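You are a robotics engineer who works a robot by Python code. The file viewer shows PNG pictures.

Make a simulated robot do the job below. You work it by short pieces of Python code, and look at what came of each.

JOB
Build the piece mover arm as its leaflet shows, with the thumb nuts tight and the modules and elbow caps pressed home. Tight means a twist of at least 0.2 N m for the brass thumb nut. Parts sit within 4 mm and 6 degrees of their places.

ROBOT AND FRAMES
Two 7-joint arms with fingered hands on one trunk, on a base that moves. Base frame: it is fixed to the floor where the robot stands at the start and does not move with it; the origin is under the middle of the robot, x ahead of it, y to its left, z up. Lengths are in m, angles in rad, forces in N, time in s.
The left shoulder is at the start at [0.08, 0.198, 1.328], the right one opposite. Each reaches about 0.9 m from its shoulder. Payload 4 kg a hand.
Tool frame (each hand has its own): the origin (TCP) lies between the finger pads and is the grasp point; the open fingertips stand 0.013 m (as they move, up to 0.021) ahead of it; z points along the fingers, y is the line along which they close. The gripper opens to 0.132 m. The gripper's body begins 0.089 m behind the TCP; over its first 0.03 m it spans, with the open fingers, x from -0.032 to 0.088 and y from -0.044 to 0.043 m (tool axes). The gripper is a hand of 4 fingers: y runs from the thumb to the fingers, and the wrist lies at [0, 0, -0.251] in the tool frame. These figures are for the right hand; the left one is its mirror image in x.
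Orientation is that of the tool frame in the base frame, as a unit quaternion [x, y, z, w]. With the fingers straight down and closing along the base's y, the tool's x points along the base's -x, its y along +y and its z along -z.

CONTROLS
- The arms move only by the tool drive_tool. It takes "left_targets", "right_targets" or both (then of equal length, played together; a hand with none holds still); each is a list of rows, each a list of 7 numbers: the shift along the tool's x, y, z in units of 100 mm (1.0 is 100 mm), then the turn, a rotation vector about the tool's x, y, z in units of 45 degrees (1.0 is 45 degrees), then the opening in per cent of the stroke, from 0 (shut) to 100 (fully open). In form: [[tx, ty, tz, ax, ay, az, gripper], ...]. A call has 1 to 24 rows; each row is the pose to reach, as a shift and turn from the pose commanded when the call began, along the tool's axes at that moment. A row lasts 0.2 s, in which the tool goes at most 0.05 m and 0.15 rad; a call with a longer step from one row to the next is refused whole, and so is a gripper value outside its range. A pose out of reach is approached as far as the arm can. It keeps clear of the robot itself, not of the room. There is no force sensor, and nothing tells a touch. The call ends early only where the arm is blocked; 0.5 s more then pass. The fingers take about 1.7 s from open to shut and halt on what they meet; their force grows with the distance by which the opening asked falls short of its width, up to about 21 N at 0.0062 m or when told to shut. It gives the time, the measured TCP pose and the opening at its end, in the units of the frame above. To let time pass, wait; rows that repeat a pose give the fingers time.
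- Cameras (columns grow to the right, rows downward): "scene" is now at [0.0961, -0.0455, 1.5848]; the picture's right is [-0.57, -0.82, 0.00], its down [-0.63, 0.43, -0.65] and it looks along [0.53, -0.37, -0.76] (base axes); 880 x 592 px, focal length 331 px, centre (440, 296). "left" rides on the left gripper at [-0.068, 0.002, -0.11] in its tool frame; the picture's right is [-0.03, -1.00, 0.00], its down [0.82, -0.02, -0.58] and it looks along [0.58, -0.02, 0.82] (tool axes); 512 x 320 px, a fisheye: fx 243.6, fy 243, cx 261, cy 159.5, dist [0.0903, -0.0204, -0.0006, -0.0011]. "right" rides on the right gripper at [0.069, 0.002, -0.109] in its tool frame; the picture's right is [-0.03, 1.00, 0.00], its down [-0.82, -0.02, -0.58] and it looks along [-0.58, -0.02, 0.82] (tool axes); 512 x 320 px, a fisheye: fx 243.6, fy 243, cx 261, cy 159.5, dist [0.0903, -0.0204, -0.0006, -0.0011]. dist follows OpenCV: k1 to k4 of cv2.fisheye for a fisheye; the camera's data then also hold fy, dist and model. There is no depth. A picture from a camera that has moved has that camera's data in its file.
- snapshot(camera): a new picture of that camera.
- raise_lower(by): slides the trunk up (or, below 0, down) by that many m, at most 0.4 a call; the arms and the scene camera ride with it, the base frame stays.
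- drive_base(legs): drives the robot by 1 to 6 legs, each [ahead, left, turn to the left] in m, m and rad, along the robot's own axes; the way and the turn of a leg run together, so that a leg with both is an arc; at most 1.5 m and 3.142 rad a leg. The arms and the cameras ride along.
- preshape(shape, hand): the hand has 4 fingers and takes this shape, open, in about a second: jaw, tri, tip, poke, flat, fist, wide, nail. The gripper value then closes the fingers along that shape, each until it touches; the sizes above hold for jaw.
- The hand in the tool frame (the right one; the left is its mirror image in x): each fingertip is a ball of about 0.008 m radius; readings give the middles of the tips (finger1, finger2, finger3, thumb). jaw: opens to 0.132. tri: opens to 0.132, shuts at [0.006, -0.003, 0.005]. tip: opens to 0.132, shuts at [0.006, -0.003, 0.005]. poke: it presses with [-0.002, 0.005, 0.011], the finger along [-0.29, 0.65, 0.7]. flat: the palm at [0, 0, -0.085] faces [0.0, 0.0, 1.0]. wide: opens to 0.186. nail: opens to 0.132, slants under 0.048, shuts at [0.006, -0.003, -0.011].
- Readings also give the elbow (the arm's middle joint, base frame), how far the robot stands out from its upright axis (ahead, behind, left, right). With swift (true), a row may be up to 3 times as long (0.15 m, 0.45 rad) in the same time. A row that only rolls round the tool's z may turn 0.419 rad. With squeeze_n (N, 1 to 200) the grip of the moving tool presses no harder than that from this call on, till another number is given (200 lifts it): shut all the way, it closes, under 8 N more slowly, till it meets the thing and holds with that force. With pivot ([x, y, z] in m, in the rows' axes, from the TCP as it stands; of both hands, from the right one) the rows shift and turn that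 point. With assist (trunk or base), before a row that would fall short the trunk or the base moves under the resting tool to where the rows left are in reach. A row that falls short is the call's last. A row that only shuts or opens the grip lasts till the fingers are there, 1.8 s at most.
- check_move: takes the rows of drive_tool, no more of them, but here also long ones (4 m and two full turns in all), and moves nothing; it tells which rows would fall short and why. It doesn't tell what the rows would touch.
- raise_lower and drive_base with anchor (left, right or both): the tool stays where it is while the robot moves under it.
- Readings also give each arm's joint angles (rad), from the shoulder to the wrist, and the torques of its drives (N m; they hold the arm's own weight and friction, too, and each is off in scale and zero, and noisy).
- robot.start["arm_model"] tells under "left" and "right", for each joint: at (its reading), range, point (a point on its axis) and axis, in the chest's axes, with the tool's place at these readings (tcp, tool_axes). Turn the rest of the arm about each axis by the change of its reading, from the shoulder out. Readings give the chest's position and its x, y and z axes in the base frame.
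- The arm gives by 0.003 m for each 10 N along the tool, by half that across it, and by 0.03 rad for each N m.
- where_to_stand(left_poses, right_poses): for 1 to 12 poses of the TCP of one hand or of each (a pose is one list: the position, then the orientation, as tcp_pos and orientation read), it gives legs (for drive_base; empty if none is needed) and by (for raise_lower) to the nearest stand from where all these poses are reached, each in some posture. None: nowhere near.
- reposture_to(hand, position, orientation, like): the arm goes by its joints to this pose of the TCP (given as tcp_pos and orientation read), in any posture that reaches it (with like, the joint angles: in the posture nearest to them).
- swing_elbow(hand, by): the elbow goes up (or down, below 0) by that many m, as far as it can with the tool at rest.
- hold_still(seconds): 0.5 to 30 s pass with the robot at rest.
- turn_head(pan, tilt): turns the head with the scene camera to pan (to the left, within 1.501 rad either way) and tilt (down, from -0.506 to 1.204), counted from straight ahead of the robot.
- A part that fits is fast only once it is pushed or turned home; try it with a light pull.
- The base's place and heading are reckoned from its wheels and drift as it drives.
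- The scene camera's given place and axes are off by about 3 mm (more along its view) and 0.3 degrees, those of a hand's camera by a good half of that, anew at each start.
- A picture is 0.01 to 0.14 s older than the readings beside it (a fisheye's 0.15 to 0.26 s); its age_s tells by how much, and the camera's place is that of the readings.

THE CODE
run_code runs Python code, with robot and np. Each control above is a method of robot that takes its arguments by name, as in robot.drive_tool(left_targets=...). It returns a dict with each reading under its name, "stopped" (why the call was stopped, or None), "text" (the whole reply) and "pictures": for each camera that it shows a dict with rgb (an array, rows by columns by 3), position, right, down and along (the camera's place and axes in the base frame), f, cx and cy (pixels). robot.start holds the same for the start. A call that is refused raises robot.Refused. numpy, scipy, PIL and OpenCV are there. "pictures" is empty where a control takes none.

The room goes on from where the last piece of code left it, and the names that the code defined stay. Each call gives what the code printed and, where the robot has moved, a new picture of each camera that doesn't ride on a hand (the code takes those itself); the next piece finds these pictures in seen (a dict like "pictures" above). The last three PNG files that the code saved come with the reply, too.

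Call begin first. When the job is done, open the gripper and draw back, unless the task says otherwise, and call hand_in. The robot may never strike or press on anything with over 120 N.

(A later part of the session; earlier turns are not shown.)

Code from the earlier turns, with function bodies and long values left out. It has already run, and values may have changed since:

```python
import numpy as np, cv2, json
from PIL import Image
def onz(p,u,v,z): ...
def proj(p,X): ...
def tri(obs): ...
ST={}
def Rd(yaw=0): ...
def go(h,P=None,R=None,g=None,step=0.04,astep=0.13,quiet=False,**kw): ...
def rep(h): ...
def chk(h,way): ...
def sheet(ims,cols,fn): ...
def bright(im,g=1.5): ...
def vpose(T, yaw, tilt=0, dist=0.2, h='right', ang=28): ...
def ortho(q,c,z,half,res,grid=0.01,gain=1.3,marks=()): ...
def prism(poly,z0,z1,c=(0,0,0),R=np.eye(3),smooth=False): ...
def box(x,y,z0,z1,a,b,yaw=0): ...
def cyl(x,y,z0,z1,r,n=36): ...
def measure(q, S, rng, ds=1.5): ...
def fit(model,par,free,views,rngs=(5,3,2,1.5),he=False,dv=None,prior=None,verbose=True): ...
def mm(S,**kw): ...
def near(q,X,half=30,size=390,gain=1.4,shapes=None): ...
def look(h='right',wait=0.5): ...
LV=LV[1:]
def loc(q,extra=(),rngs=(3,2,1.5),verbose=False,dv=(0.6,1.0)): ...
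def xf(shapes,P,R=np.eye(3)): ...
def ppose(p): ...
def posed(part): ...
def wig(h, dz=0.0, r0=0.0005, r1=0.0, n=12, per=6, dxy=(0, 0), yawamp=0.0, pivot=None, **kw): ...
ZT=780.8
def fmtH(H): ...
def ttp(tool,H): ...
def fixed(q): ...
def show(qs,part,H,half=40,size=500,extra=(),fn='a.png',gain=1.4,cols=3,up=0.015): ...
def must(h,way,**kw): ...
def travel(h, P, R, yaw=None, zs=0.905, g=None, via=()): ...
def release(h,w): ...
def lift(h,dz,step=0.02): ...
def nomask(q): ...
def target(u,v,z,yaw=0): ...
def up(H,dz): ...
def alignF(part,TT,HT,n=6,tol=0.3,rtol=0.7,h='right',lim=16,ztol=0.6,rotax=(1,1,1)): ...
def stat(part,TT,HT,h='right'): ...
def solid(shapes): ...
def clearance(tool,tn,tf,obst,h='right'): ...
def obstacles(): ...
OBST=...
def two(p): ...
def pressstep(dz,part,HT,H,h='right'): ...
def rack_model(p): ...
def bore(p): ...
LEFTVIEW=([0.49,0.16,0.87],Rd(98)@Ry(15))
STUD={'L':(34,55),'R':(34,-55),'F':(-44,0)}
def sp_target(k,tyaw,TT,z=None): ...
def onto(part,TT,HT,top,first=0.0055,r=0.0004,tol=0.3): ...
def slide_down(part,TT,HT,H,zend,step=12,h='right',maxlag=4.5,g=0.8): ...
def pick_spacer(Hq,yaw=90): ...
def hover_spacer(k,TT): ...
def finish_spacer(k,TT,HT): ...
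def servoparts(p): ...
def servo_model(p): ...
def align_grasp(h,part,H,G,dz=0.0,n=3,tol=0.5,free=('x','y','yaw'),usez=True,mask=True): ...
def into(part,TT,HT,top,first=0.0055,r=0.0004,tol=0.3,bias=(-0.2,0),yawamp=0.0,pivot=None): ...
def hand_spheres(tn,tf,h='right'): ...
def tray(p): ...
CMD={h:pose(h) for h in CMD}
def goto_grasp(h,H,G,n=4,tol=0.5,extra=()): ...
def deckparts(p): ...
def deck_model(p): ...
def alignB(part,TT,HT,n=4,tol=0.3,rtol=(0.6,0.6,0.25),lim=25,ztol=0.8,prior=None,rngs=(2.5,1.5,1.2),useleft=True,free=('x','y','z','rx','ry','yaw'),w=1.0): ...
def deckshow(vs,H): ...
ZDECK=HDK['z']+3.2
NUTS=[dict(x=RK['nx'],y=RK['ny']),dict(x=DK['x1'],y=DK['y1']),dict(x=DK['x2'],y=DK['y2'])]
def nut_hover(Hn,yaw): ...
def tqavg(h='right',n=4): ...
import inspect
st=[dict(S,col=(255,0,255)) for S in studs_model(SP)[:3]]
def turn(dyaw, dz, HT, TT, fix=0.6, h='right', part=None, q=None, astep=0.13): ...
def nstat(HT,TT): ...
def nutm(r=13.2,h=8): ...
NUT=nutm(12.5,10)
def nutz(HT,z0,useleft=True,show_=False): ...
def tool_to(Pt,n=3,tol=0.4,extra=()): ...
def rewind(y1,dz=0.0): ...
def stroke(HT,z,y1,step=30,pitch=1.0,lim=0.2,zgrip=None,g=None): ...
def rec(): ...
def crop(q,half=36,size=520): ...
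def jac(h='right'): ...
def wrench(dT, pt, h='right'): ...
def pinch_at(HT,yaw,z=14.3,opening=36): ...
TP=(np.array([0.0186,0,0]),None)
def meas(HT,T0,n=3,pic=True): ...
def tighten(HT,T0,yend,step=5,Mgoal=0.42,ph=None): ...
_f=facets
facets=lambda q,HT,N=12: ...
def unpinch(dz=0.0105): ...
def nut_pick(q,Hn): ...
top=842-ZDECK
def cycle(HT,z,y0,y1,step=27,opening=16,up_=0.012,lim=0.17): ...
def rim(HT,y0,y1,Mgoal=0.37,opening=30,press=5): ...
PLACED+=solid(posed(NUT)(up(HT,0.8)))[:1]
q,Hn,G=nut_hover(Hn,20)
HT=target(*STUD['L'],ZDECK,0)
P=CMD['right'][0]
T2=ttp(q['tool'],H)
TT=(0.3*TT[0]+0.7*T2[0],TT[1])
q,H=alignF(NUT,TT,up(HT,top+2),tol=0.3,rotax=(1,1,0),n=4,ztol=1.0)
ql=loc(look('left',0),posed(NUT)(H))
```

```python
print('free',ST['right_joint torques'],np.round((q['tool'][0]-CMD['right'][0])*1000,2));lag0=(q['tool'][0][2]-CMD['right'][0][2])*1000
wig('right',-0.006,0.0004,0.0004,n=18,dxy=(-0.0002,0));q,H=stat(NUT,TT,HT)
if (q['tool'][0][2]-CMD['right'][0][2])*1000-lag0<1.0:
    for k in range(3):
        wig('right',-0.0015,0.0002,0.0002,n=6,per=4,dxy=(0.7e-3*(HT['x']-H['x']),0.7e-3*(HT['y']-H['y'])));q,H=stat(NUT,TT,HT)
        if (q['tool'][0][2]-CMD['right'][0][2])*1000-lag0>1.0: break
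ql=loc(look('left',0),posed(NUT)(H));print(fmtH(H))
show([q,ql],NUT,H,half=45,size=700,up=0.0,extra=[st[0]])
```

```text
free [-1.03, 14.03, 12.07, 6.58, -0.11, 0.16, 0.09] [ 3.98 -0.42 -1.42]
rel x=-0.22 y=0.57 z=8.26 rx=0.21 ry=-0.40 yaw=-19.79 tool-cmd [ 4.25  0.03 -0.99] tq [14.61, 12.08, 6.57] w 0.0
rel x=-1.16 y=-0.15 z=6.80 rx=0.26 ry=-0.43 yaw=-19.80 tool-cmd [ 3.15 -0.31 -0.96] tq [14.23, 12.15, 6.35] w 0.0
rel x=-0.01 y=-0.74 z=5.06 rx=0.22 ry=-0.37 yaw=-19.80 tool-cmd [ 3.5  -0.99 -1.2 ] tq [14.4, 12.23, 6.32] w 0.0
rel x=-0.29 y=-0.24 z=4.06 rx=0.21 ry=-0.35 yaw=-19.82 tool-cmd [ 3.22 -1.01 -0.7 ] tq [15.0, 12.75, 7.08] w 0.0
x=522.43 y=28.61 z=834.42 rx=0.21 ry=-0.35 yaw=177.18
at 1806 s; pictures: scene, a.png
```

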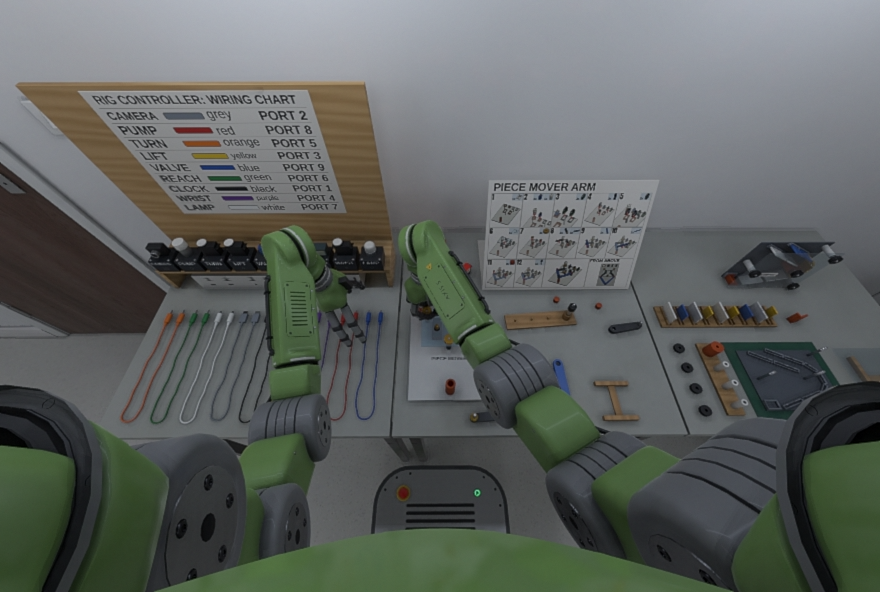

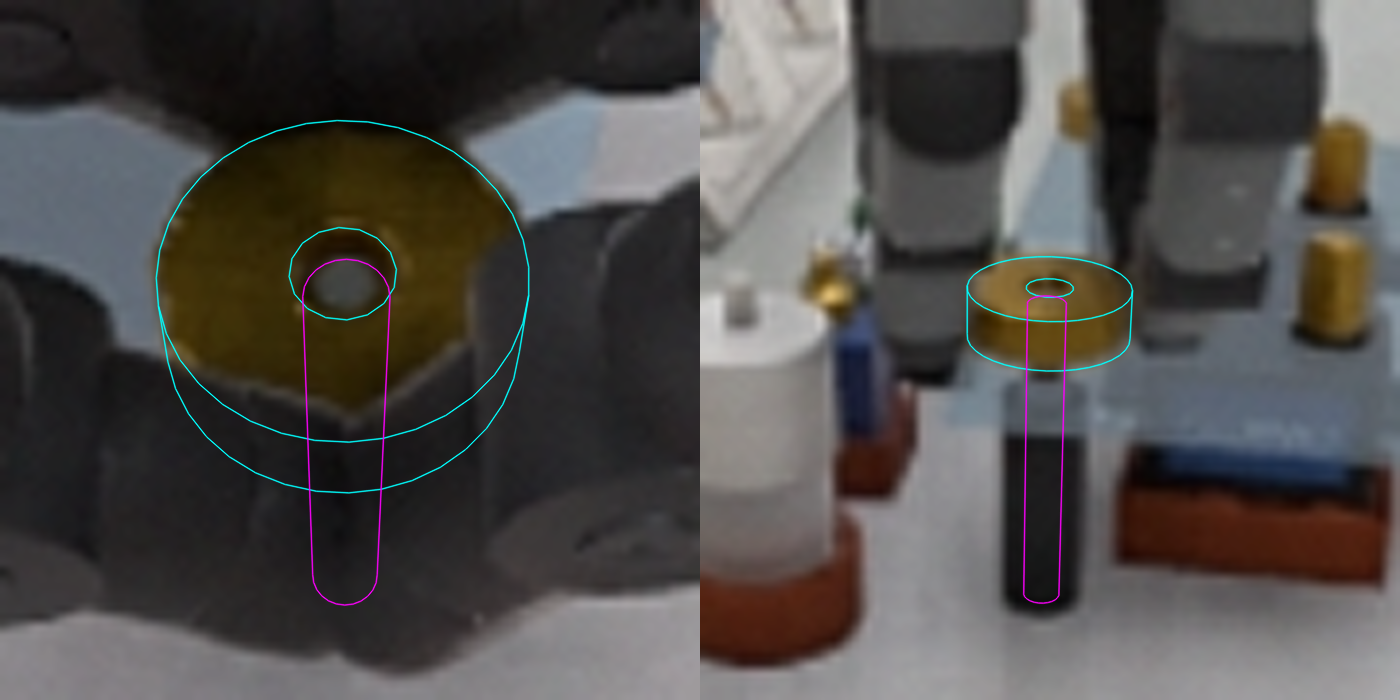

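```python
wig('right',-0.0012,0.0002,0.0002,n=4,per=4);q,H=nstat(HT,TT);ims=[]
for k in range(6):
    turn(-45,-0.13,HT,TT,q=q);q,H=nstat(HT,TT)
    ims.append(near(look('left',0),ppose(H)[0],half=55,size=500).rotate(180))
release('right',15);go('right',CMD['right'][0]+[0,0,0.014],step=0.004,quiet=True)
z,qa=nutz(HT,4.2);sheet(ims,3,'a.png')
```

```text
yaw 197 lagyaw -19.8 rel [-0.36  0.16  3.32] tilt [ 0.2 -0.4] tool-cmd [ 3.15 -0.61 -0.24] tq [14.1  11.78  6.28  0.02] w 0.0
yaw 152 lagyaw -19.8 rel [0.08 0.41 2.61] tilt [-0.  -0.5] tool-cmd [ 3.35 -0.24 -0.82] tq [14.26 11.5   6.2   0.04] w 0.0
yaw 107 lagyaw -20.0 rel [0.5  0.41 3.13] tilt [-0.3 -0.5] tool-cmd [ 3.82  0.02 -0.17] tq [14.06 11.3   6.16  0.07] w 0.0
yaw 62 lagyaw -20.0 rel [0.25 0.07 3.01] tilt [-0.3 -0.2] tool-cmd [ 3.9  -0.08 -0.16] tq [12.74 10.26  5.52  0.07] w 0.0
yaw 17 lagyaw -19.5 rel [-0.26 -0.74  2.53] tilt [-0.3  0.1] tool-cmd [ 3.57 -0.84 -0.51] tq [12.2   9.8   5.06  0.04] w 0.0
yaw -28 lagyaw -19.8 rel [-0.75 -1.48  2.81] tilt [-0.2  0.1] tool-cmd [ 2.92 -2.01 -0.1 ] tq [13.6  10.52  6.09  0.1 ] w 0.0
yaw -73 lagyaw -19.6 rel [ 0.04 -0.24  2.71] tilt [0.3 0.2] tool-cmd [ 3.28 -1.73 -0.07] tq [14.75 10.82  6.48  0.07] w 0.0
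nut z over deck 3.70 [43, 30]
at 1831 s; pictures: scene, a.png
```

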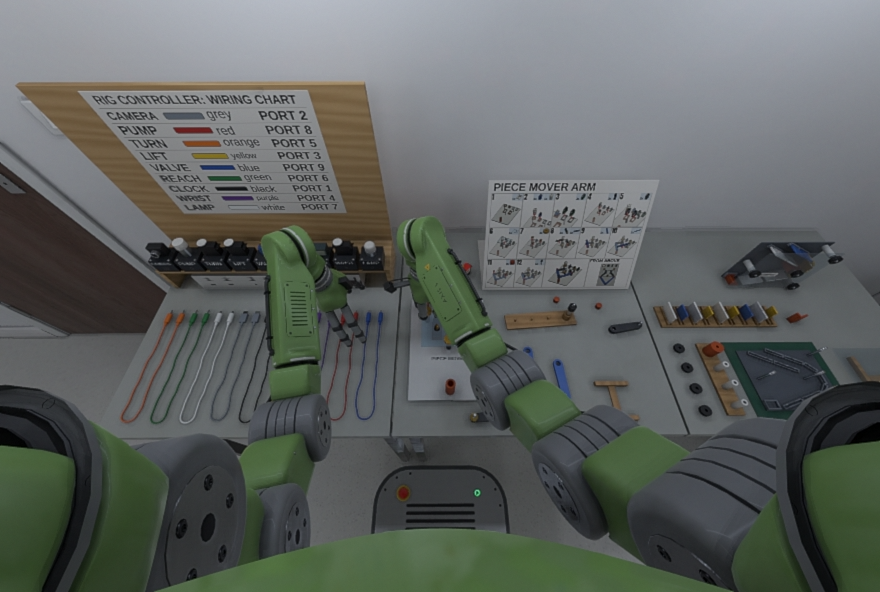

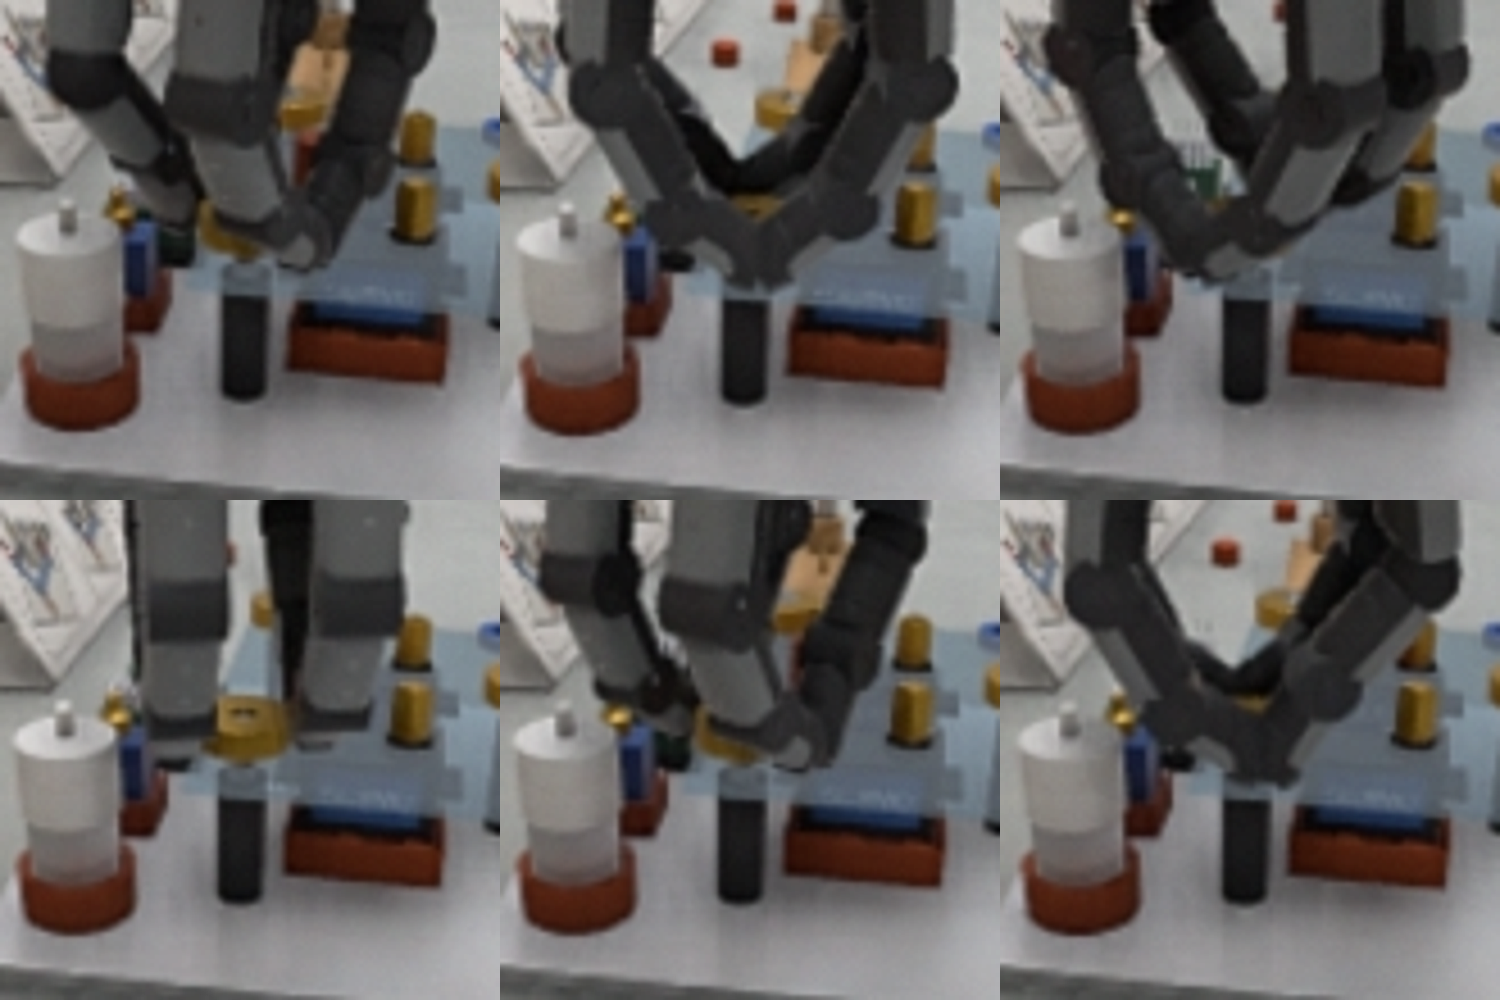

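```python
for k in range(4):
    z,t,qa=cycle(HT,z,197,-73,opening=15,up_=0.014,lim=0.45);print(_f(qa,HT,z=z))
    if t: break
```

```text
tool e [-0.46  0.55  0.39]
  free 0.04 yaw -73 [0.05, 0.04, 0.02, 0.0, -0.07, 0.0, 0.0, 0.0, 0.01, 0.02] w 0.0
nut z over deck 2.97 [43]
{12: (0.084, 0.6), 'each': [0.6, 0.7]}
  tool e [0.01 0.16 0.23]
  free 0.04 yaw -73 [0.02, 0.04, -0.02, -0.01, -0.07, 0.06, -0.01, 0.0, -0.03, -0.04] w 0.0001
nut z over deck 2.23 [43]
{12: (0.096, 21.9), 'each': [23.4, 20.8]}
  tool e [ 1.14 -0.24  0.22]
  free 0.01 yaw -73 [0.02, 0.01, 0.03, -0.01, -0.01, 0.01, 0.04, 0.0, 0.09, -0.03] w 0.0
nut z over deck 1.69 [43]
{12: (0.09, 4.9), 'each': [4.4, 6.5]}
  tool e [ 0.03 -1.01  0.04]
  free 0.06 yaw -73 [0.06, 0.01, -0.03, 0.08, 0.02, -0.04, -0.01, 0.07, 0.04, 0.05] w 0.0001
nut z over deck 0.76 [39]
{12: (0.116, 23.1), 'each': [23.8, 22.6]}
at 1944 s; pictures: scene, a.png
```

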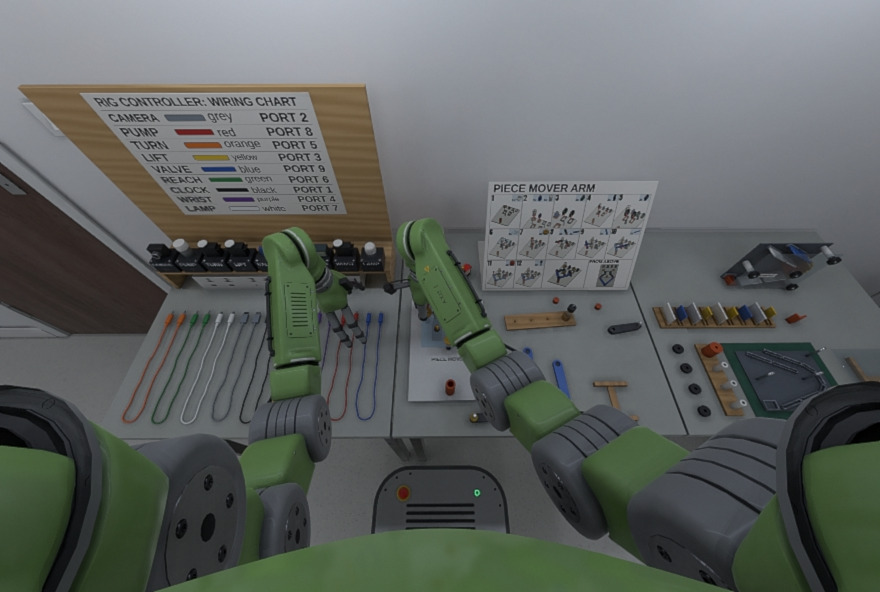

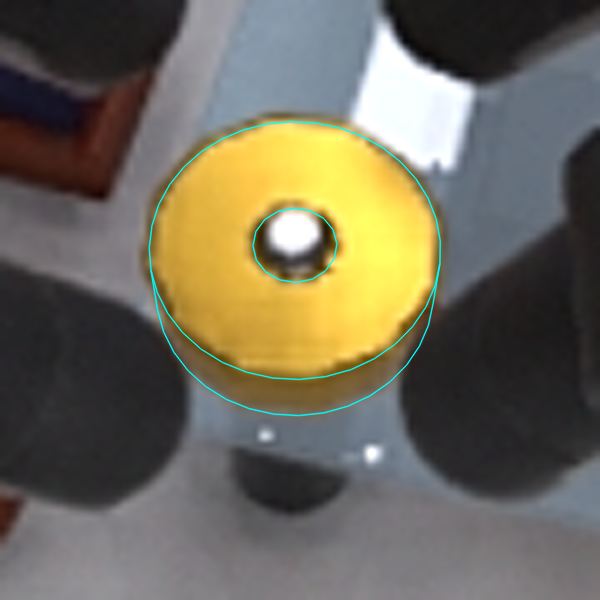

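```python
z,t,qa=cycle(HT,z,197,-73,opening=15,up_=0.014,lim=0.45);print(_f(qa,HT,z=z))
```

```text
tool e [-0.3  -0.18  0.15]
  free 0.08 yaw -73 [0.04, -0.04, 0.02, 0.08, 0.04, 0.09, 0.25, 0.17, 0.12, 0.04] w 0.0
nut z over deck 0.34 [38]
{12: (0.085, 4.3), 'each': [4.1, 4.6]}
at 1972 s; pictures: scene, a.png
```

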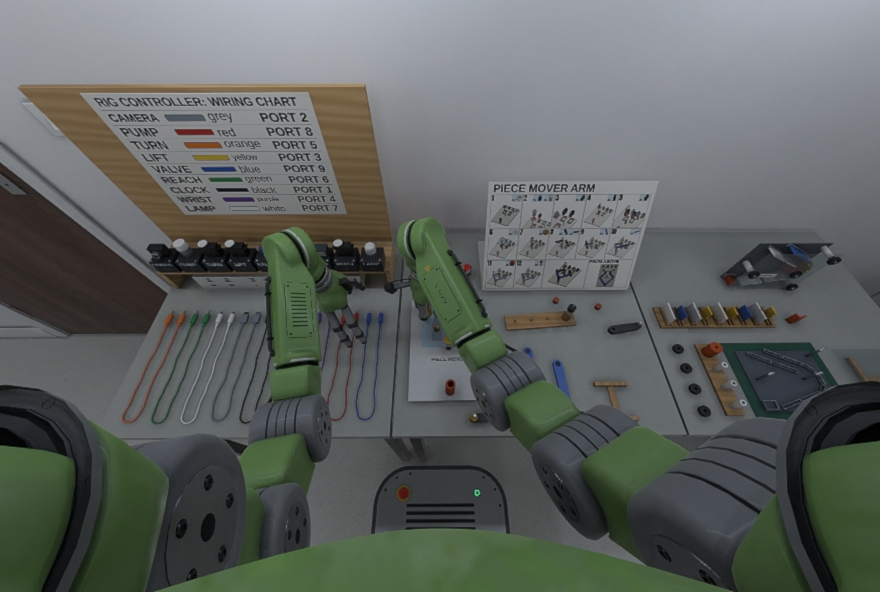

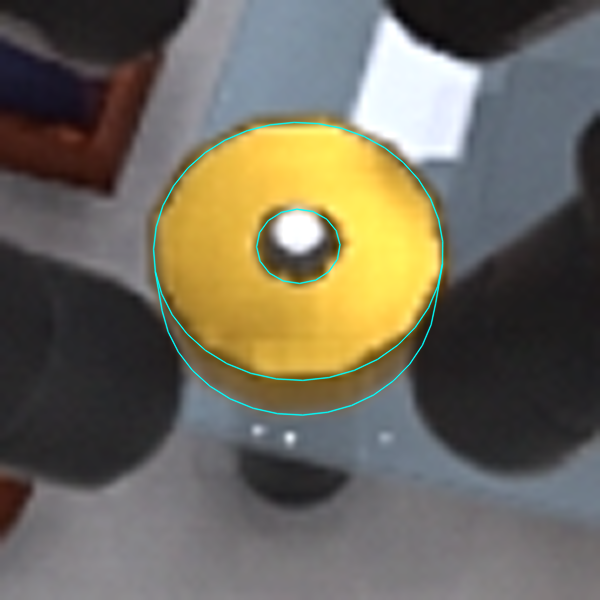

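```python
go('right',CMD['right'][0]+[0,0,0.014],step=0.007,quiet=True)
T0,ph,npress=rim(HT,141,85,opening=26,Mgoal=0.37)
```

```text
tool e [0.23 0.05 0.66]
  tool e [-0.21  0.38  0.66]
[-0.96 13.7  11.75  6.4  -0.12  0.15  0.05]
3.4
yaw 141 F [ 0.6  0.7 -2.5] Mz 0.012 t7 -0.028 w 0.0109 stud in tool [17.7 -0.5 21.2] lag -0.2 tips [[18.3, 13.8, 4.0], [18.0, -12.4, 3.0]]
yaw 141 F [ 0.8  1.5 -7.1] Mz -0.037 t7 0.007 w 0.0109 stud in tool [17.7 -0.8 21.2] lag -0.1 tips [[17.6, 13.5, 4.3], [18.0, -12.4, 3.0]]
yaw 141 F [  1.9   4.2 -13.5] Mz -0.049 t7 -0.033 w 0.0110 stud in tool [17.6 -0.7 21.3] lag -0.2 tips [[17.3, 14.1, 4.5], [18.0, -12.4, 3.0]]
yaw 141 F [  4.3   3.8 -21.2] Mz -0.081 t7 -0.023 w 0.0118 stud in tool [17.6 -0.6 20.8] lag -0.3 tips [[17.9, 14.4, 3.1], [18.0, -12.4, 3.0]]
yaw 136 F [  2.4   6.  -21.8] Mz -0.255 t7 0.147 w 0.0121 stud in tool [17.  -0.7 20.7] lag 0.0 tips [[17.9, 14.4, 3.1], [16.5, -13.8, 2.6]]
     nut turned 1.8 of 5 (amp 0.18)
yaw 131 F [  2.    5.7 -20.7] Mz -0.284 t7 0.189 w 0.0121 stud in tool [16.8 -0.5 20.5] lag 0.3 tips [[17.9, 14.4, 3.1], [16.5, -13.8, 2.6]]
     nut turned 3.5 of 5 (amp 0.14)
yaw 126 F [  2.4   6.3 -21.8] Mz -0.313 t7 0.212 w 0.0122 stud in tool [16.8 -0.5 20.4] lag 0.1 tips [[17.9, 14.4, 3.1], [16.5, -13.8, 2.6]]
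     nut turned 4.2 of 5 (amp 0.13)
yaw 121 F [  2.9   5.9 -20.8] Mz -0.308 t7 0.209 w 0.0119 stud in tool [16.7 -0.6 20.4] lag 0.1 tips [[17.9, 14.4, 3.1], [16.5, -13.8, 2.6]]
     nut turned 5.0 of 5 (amp 0.09)
yaw 116 F [  3.2   5.  -21.5] Mz -0.333 t7 0.242 w 0.0120 stud in tool [16.7 -0.6 20.6] lag 0.2 tips [[17.9, 14.4, 3.1], [16.5, -13.8, 2.6]]
     nut turned 3.8 of 5 (amp 0.13)
yaw 111 F [  4.6   5.8 -21.5] Mz -0.350 t7 0.234 w 0.0120 stud in tool [16.5 -0.6 21.1] lag 0.2 tips [[17.9, 14.4, 3.1], [16.5, -13.8, 2.6]]
     nut turned 3.8 of 5 (amp 0.14)
yaw 106 F [  5.1   6.2 -21.9] Mz -0.395 t7 0.274 w 0.0121 stud in tool [16.6 -0.6 20.5] lag 0.3 tips [[17.9, 14.4, 3.1], [16.5, -13.8, 2.6]]
     nut turned 5.7 of 5 (amp 0.14)
at 2019 s; pictures: scene, a.png
```

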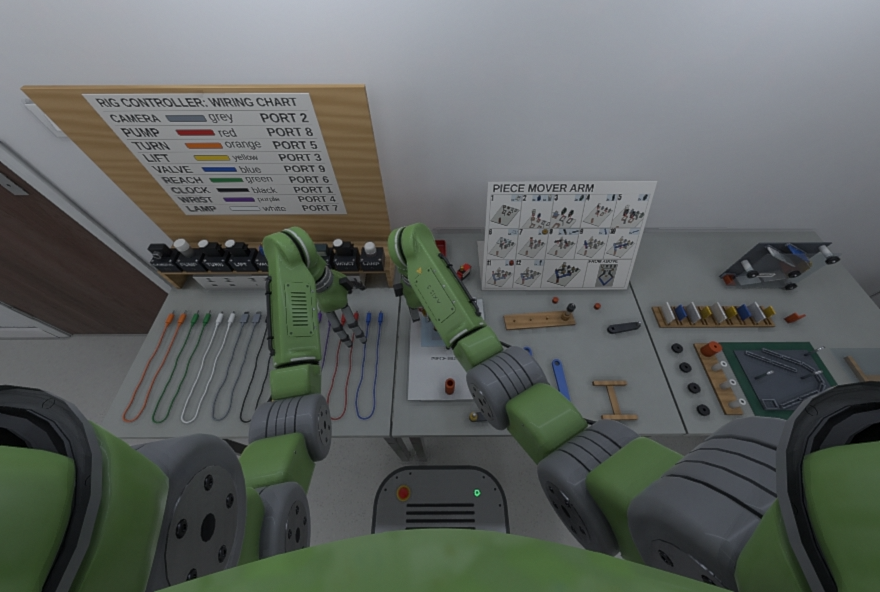

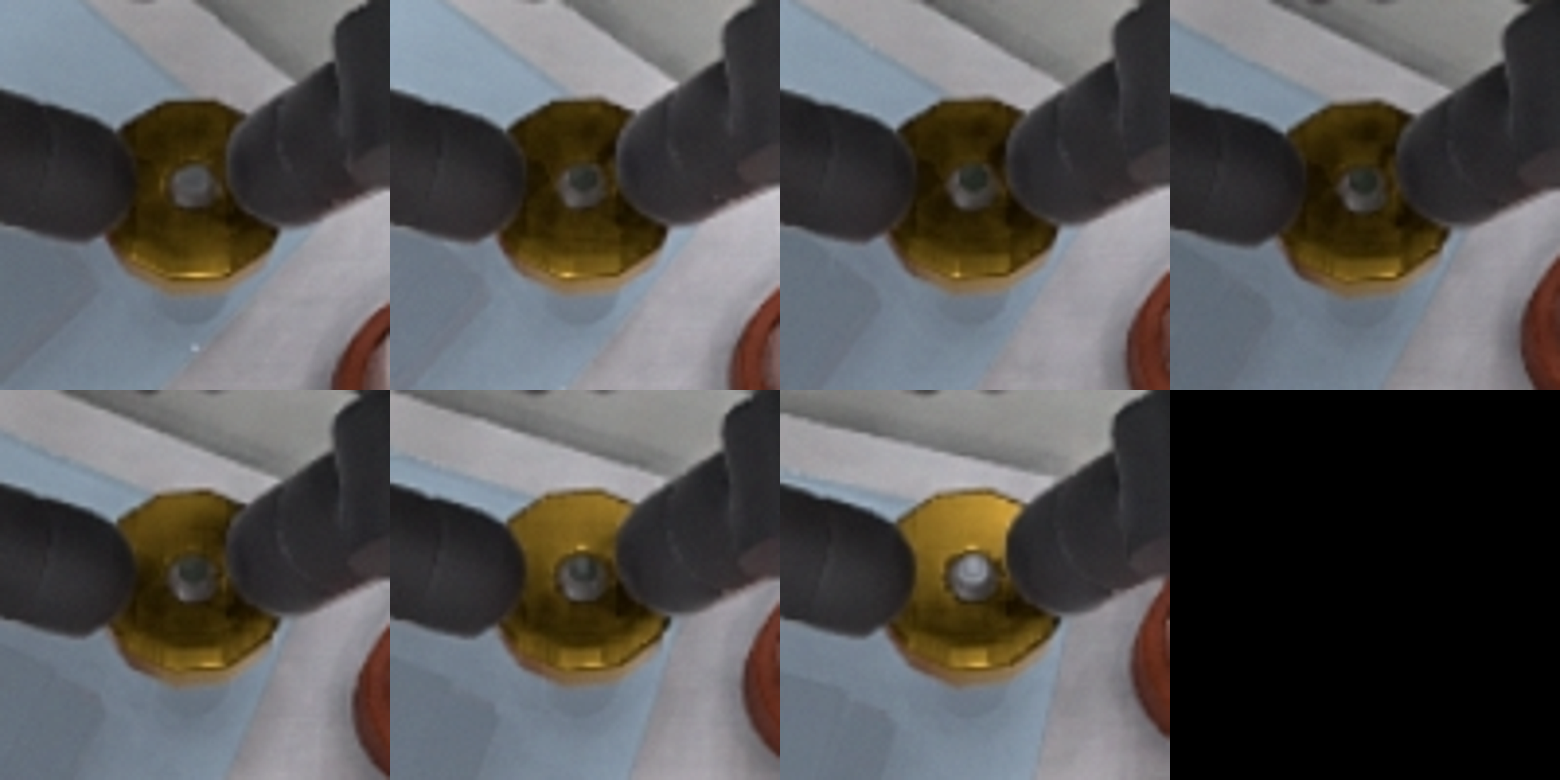

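```python
QS,ph=tighten(HT,T0,100,step=6,ph=ph,Mgoal=0.42)
turn(0.5,0,HT,TP);go('right',CMD['right'][0]+[0.0018,0,0.0098],step=0.003,quiet=True)
release('right',24);go('right',CMD['right'][0]+[0,0,0.022],step=0.006,quiet=True)
T1=tqavg('right',4);print(np.round(T1-T0,2));q=loc(look(),posed(NUT)(up(HT,0.6)));print(_f(q,HT),q['d'],q['n'],q['mad'])
OBST['nutL']=mm(cyl(HT['x'],HT['y'],ZDECK,ZDECK+10.7,12.6));PLACED+=solid(posed(NUT)(up(HT,0.8)))[:1]
go('right',CMD['right'][0]+[0,0,0.015],step=0.008,quiet=True)
HT=target(*STUD['R'],ZDECK,0)
travel('right',np.array([HT['x']+17,HT['y'],ZDECK+50])*1e-3,Rd(5),yaw=5,zs=0.885)
T0,ph,npress=rim(HT,5,-5,opening=28,Mgoal=0.36)
```

```text
yaw 100 F [  5.8   6.1 -21.9] Mz -0.400 t7 0.277 w 0.0121 stud in tool [16.5 -0.6 20.8] lag 0.2 tips [[17.9, 14.4, 3.1], [16.5, -13.8, 2.6]]
     nut turned 5.9 of 6 (amp 0.12)
[-0.18  0.82 -0.   -0.04  0.01  0.01 -0.02]
{12: (0.09, 0.5), 'each': [1.2, 28.2]} [-0.2151  0.1092  0.0257 -0.0429 -0.2125  0.09  ] 101 0.11711645122164997
  tool e [-0.31  0.86  0.27]
  tool e [-0.16 -0.01  0.05]
[-0.99 13.36 10.95  6.33 -0.1   0.21  0.06]
12.2
yaw 5 F [ 0.6 -2.  -3.8] Mz 0.002 t7 -0.040 w 0.0101 stud in tool [18.9 -1.6 21.6] lag -0.2 tips [[18.4, 12.7, 4.9], [19.0, -13.2, 4.2]]
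yaw 5 F [ 0.3 -0.4 -6.9] Mz -0.005 t7 -0.002 w 0.0103 stud in tool [19.  -1.6 21.5] lag -0.1 tips [[18.4, 12.7, 4.9], [19.0, -13.2, 4.2]]
yaw 5 F [  2.4  -1.5 -12.9] Mz -0.056 t7 0.023 w 0.0108 stud in tool [19.1 -1.5 21.2] lag -0.1 tips [[18.4, 12.7, 4.9], [19.0, -13.2, 4.2]]
yaw 5 F [  2.3  -0.8 -20.2] Mz -0.074 t7 0.053 w 0.0114 stud in tool [19.1 -1.6 21.3] lag -0.1 tips [[18.4, 12.7, 4.9], [19.0, -12.9, 2.6]]
yaw -0 F [  3.3  -0.3 -21.5] Mz -0.240 t7 0.233 w 0.0117 stud in tool [17.7 -2.  21.7] lag 0.5 tips [[18.4, 12.7, 4.9], [17.6, -13.5, 3.4]]
     nut turned -0.5 of 5 (amp 0.11)
yaw -5 F [  3.3  -1.9 -21.6] Mz -0.358 t7 0.326 w 0.0117 stud in tool [17.7 -1.8 21.3] lag 0.3 tips [[18.4, 12.7, 4.9], [16.8, -13.7, 3.1]]
     nut turned 0.4 of 5 (amp 0.13)
at 2058 s; pictures: scene, a.png
```

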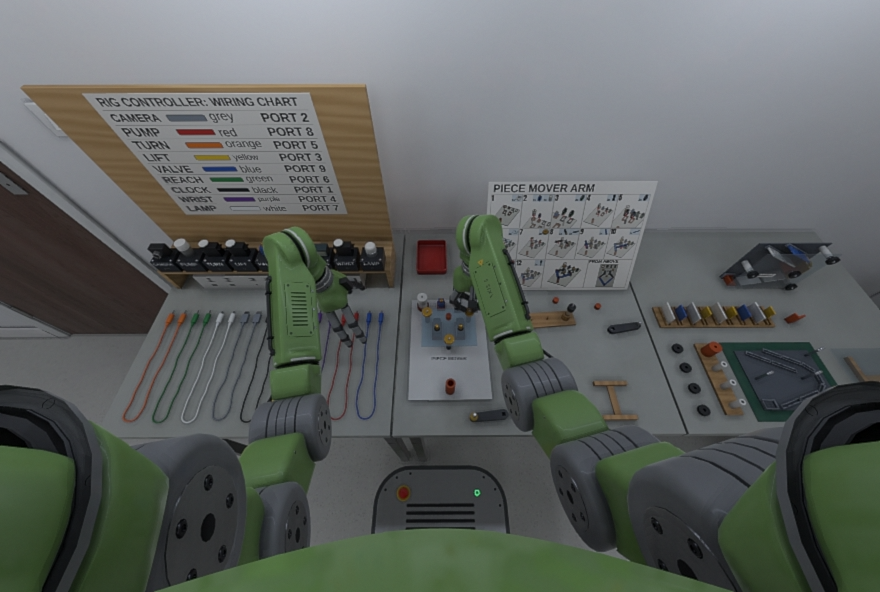

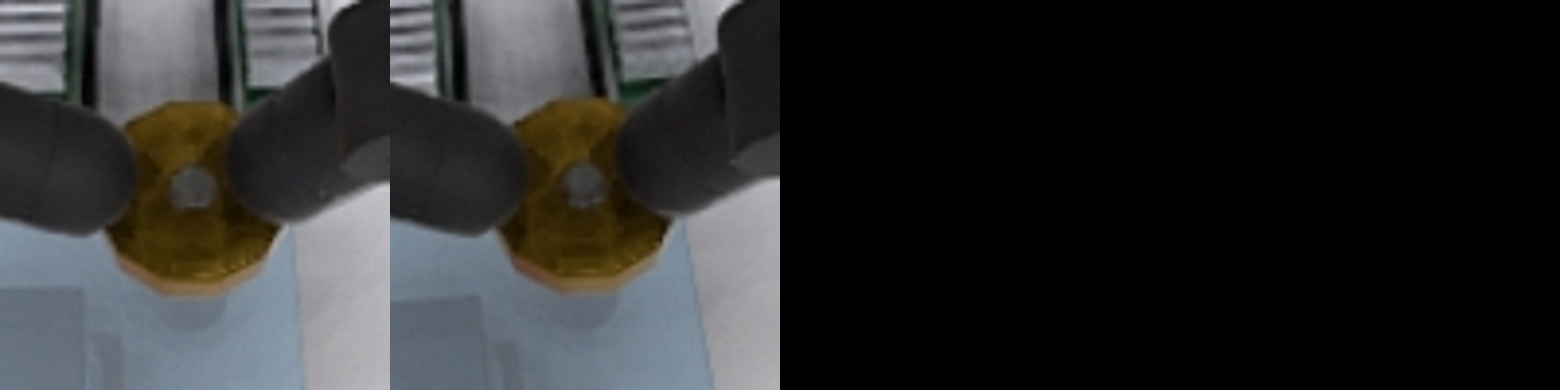

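```python
unpinch(0.0098);lift('right',0.05);release('right',132)
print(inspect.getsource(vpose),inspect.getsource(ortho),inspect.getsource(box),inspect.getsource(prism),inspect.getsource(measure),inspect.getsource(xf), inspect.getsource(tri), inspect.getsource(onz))
import os;print([f for f in os.listdir('.') if f.endswith('.png')]); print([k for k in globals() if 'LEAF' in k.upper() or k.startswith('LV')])
```

```text
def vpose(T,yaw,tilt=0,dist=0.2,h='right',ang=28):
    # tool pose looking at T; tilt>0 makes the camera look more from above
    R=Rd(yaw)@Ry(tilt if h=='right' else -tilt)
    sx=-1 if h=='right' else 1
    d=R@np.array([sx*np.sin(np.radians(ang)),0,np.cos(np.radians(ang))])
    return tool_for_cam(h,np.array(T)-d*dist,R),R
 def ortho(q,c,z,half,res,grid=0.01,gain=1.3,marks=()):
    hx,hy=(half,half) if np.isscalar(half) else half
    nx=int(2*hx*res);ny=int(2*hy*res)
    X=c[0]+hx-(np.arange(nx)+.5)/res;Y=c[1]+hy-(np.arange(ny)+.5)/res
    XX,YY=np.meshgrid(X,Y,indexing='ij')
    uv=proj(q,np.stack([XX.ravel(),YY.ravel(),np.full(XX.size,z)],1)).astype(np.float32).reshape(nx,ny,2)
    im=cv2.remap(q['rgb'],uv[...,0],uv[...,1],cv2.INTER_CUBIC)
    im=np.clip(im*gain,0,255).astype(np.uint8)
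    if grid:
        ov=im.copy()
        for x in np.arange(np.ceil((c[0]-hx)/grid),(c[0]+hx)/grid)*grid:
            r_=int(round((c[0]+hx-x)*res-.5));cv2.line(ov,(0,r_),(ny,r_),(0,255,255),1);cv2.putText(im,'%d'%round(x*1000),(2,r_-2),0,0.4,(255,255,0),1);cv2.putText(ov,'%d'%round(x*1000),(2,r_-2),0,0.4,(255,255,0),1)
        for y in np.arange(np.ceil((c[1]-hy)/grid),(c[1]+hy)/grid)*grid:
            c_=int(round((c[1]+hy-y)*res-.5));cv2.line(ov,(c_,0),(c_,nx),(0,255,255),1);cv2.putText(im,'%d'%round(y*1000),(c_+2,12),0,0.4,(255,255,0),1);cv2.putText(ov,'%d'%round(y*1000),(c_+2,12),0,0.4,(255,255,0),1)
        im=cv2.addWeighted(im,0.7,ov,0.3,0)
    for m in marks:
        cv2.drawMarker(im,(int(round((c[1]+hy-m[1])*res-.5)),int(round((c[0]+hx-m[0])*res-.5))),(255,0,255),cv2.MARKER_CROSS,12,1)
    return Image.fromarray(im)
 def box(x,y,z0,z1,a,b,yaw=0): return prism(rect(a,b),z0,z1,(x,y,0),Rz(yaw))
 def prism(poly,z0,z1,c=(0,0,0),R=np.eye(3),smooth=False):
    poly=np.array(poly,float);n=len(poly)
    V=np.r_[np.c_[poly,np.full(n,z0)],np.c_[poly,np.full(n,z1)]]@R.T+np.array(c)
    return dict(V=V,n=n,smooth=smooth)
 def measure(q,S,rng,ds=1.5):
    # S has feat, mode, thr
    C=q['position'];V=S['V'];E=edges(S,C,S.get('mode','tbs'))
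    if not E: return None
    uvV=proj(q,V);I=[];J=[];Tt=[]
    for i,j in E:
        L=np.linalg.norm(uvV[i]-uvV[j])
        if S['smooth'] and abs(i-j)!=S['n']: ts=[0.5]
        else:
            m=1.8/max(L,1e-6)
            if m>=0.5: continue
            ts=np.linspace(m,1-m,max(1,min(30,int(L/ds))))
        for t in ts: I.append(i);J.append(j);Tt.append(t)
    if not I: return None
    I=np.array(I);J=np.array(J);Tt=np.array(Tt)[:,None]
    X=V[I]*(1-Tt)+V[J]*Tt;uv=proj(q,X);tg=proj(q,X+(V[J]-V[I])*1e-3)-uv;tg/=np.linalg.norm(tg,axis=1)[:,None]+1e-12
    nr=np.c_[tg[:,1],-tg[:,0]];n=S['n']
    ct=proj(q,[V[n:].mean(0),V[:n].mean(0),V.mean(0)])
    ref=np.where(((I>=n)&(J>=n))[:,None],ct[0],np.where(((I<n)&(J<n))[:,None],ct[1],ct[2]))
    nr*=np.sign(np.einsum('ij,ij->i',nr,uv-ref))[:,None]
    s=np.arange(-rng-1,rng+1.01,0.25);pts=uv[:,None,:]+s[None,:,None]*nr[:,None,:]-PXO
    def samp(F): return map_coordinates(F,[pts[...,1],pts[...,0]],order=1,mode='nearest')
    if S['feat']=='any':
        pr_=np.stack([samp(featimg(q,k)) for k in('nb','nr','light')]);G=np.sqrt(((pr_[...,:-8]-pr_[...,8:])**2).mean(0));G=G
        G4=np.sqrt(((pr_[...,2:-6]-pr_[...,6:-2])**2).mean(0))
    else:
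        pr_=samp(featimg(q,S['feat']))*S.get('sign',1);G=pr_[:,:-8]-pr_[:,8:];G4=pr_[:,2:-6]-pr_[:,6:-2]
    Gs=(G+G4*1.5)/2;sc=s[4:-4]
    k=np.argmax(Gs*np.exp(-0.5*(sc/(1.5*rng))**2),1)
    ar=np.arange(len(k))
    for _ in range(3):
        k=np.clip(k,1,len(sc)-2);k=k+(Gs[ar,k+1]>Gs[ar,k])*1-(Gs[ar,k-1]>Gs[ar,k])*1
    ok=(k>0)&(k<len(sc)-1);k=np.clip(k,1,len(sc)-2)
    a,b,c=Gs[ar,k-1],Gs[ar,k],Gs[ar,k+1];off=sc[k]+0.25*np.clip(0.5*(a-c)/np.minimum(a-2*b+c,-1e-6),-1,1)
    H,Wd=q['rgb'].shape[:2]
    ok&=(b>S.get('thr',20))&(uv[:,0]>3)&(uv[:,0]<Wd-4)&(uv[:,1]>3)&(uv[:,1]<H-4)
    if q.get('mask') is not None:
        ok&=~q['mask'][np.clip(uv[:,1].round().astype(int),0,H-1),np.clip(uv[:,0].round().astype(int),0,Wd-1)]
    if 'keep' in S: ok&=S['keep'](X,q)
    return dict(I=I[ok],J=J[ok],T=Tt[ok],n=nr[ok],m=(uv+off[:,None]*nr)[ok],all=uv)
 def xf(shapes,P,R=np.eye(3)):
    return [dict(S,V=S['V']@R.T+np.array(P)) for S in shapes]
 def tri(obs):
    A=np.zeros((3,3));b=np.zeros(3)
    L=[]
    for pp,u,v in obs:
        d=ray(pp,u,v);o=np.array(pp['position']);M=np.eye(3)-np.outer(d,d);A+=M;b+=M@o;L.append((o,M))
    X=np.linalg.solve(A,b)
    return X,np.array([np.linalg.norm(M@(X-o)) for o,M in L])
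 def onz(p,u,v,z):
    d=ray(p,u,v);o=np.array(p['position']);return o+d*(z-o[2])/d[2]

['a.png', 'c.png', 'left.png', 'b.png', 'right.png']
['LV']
at 2063 s; pictures: scene
```

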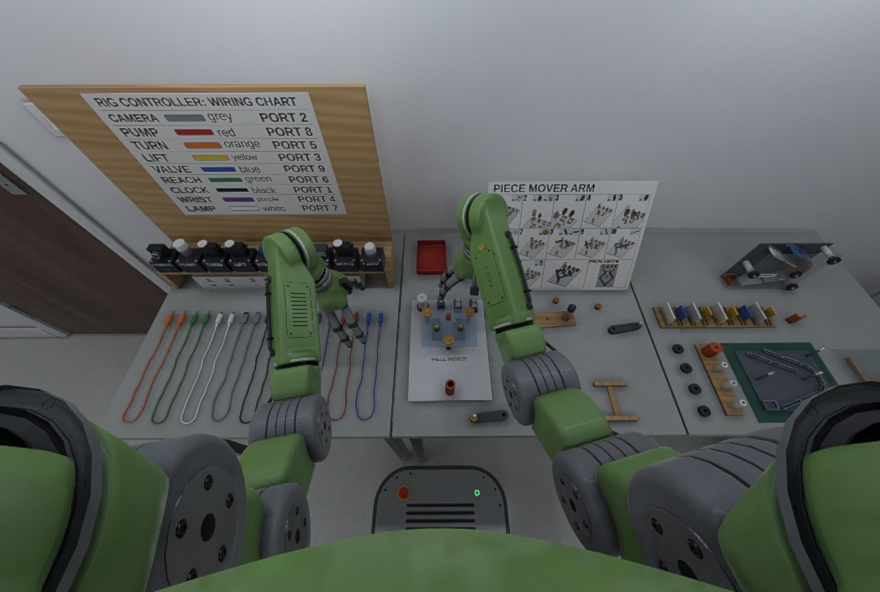

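```python
print(type(LV),len(LV));
L=list(LV.values()) if isinstance(LV,dict) else LV
print([ (type(v), v.get('cam') if isinstance(v,dict) else None, np.round(v['position'],3) if isinstance(v,dict) else None) for v in L])
sheet([Image.fromarray(v['rgb']) for v in L][:12],3,'a.png')
```

```text
<class 'list'> 5
[(<class 'dict'>, 'left', array([0.433, 0.179, 1.01 ])), (<class 'dict'>, 'left', array([0.498, 0.119, 0.999])), (<class 'dict'>, 'left', array([0.409, 0.083, 0.999])), (<class 'dict'>, 'left', array([0.533, 0.141, 1.009])), (<class 'dict'>, 'left', array([0.444, 0.262, 0.948]))]
at 2063 s; pictures: a.png
```

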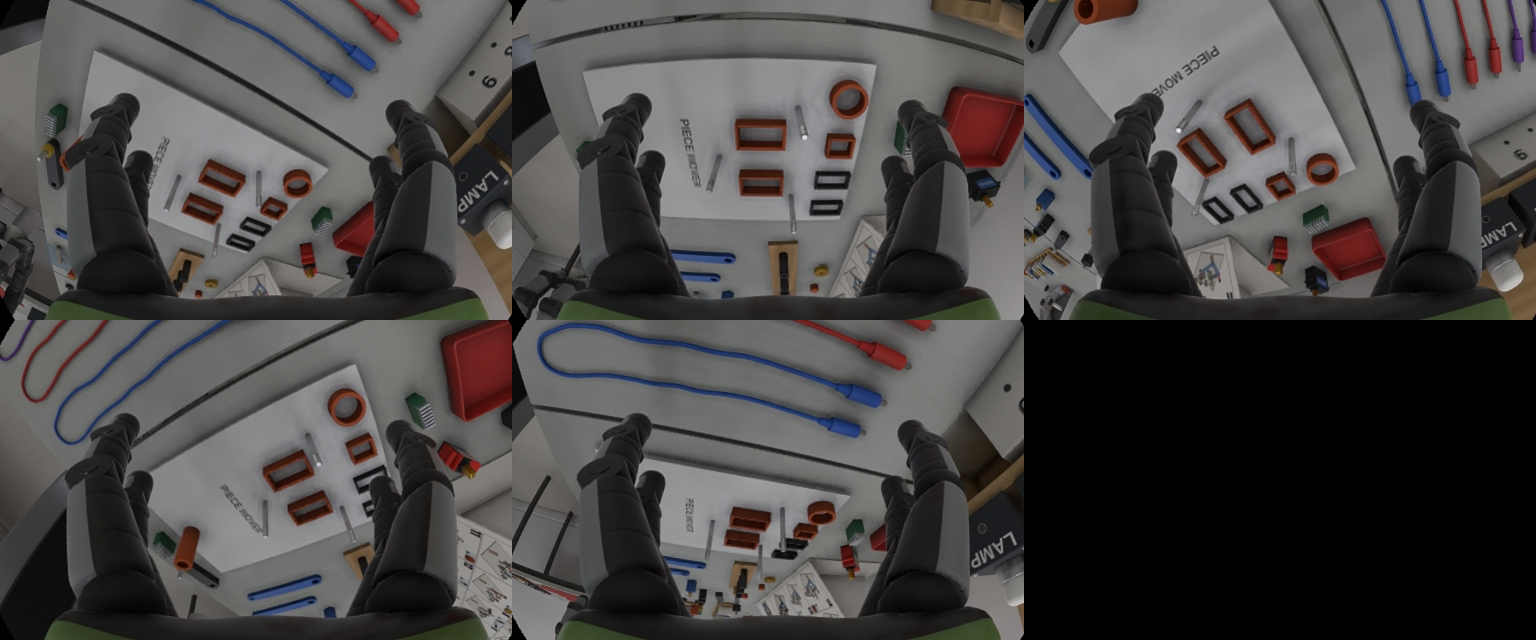

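```python
def lpt(y,s): return np.array([625+s*np.sin(np.radians(28)),y,781+s*np.cos(np.radians(28))])*1e-3
LQ=[]
for y,s,tl,d in[(-330,160,-20,0.175),(-450,160,-20,0.175),(-460,70,-5,0.19),(-250,70,-5,0.19)]:
    P,R=vpose(lpt(y,s),0,tl,d,ang=33);c=clearance((P,R),74,74,obstacles());print(P,c)
    if min(c.values())<15: continue
    travel('right',P,R,yaw=0,zs=max(0.90,P[2]));q=fixed(look());LQ.append(q)
def leafimg(q,y0,y1,s0,s1,res=4):
    Y,S=np.meshgrid(np.arange(y0,y1,-1/res),np.arange(s1,s0,-1/res));X=np.stack([625+S*np.sin(np.radians(28)),Y,781+S*np.cos(np.radians(28))],-1)*1e-3
    uv=proj(q,X.reshape(-1,3)).astype(np.float32).reshape(*Y.shape,2)
    return bright(Image.fromarray(cv2.remap(q['rgb'],uv[...,0],uv[...,1],cv2.INTER_LANCZOS4)),1.3)
sheet([Image.fromarray(q['rgb']).rotate(180).resize((768,480),Image.LANCZOS) for q in LQ],2,'a.png')
```

```text
[ 0.6623 -0.3324  0.9477] {'leaflet': 19.8, 'toolpin': 138.9, 'table': 148.1, 'cap1': 159.8}
[ 0.6623 -0.4524  0.9477] {'leaflet': 19.8, 'toolpin': 130.8, 'table': 148.1, 'cap1': 150.5}
[ 0.6187 -0.4624  0.889 ] {'leaflet': 28.7, 'toolpin': 68.7, 'table': 93.6, 'cap1': 94.0}
[ 0.6187 -0.2524  0.889 ] {'leaflet': 28.7, 'toolpin': 61.3, 'cap1': 81.7, 'table': 93.6}
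at 2075 s; pictures: scene, a.png
```

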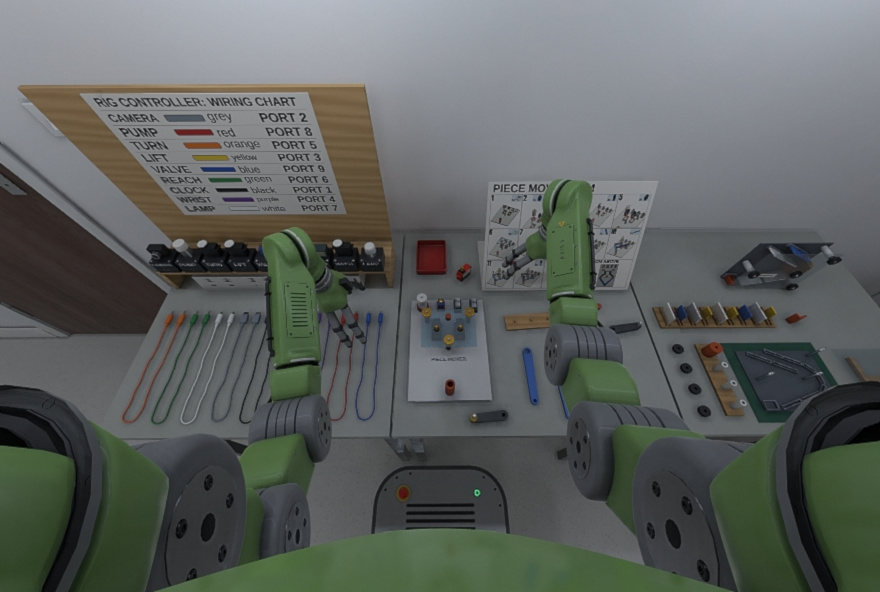

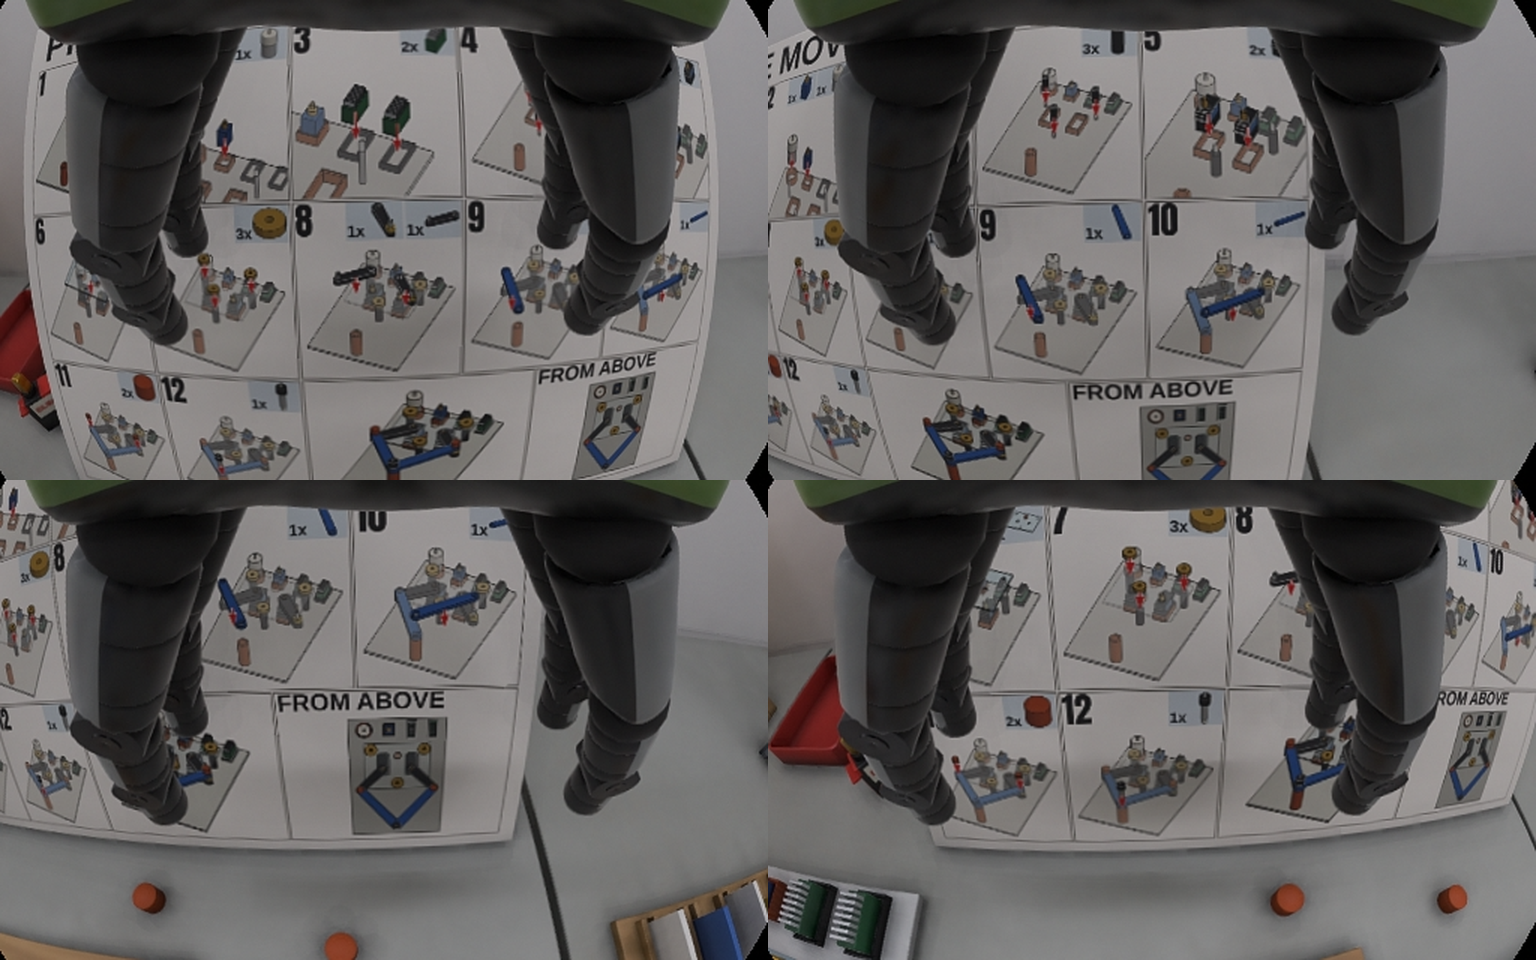

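```python
def cr(q,b,sc=5):
    im=Image.fromarray(q['rgb']).rotate(180).crop(b);return bright(im.resize((im.width*sc,im.height*sc),Image.LANCZOS),1.45)
sheet([cr(LQ[0],(192,130,312,252),4),cr(LQ[1],(138,130,258,252),4),cr(LQ[1],(245,130,365,252),4),cr(LQ[2],(205,140,325,245),4),cr(LQ[0],(225,245,345,320),4),cr(LQ[3],(180,135,300,245),4)],3,'a.png')
```

```text
at 2075 s; pictures: a.png
```

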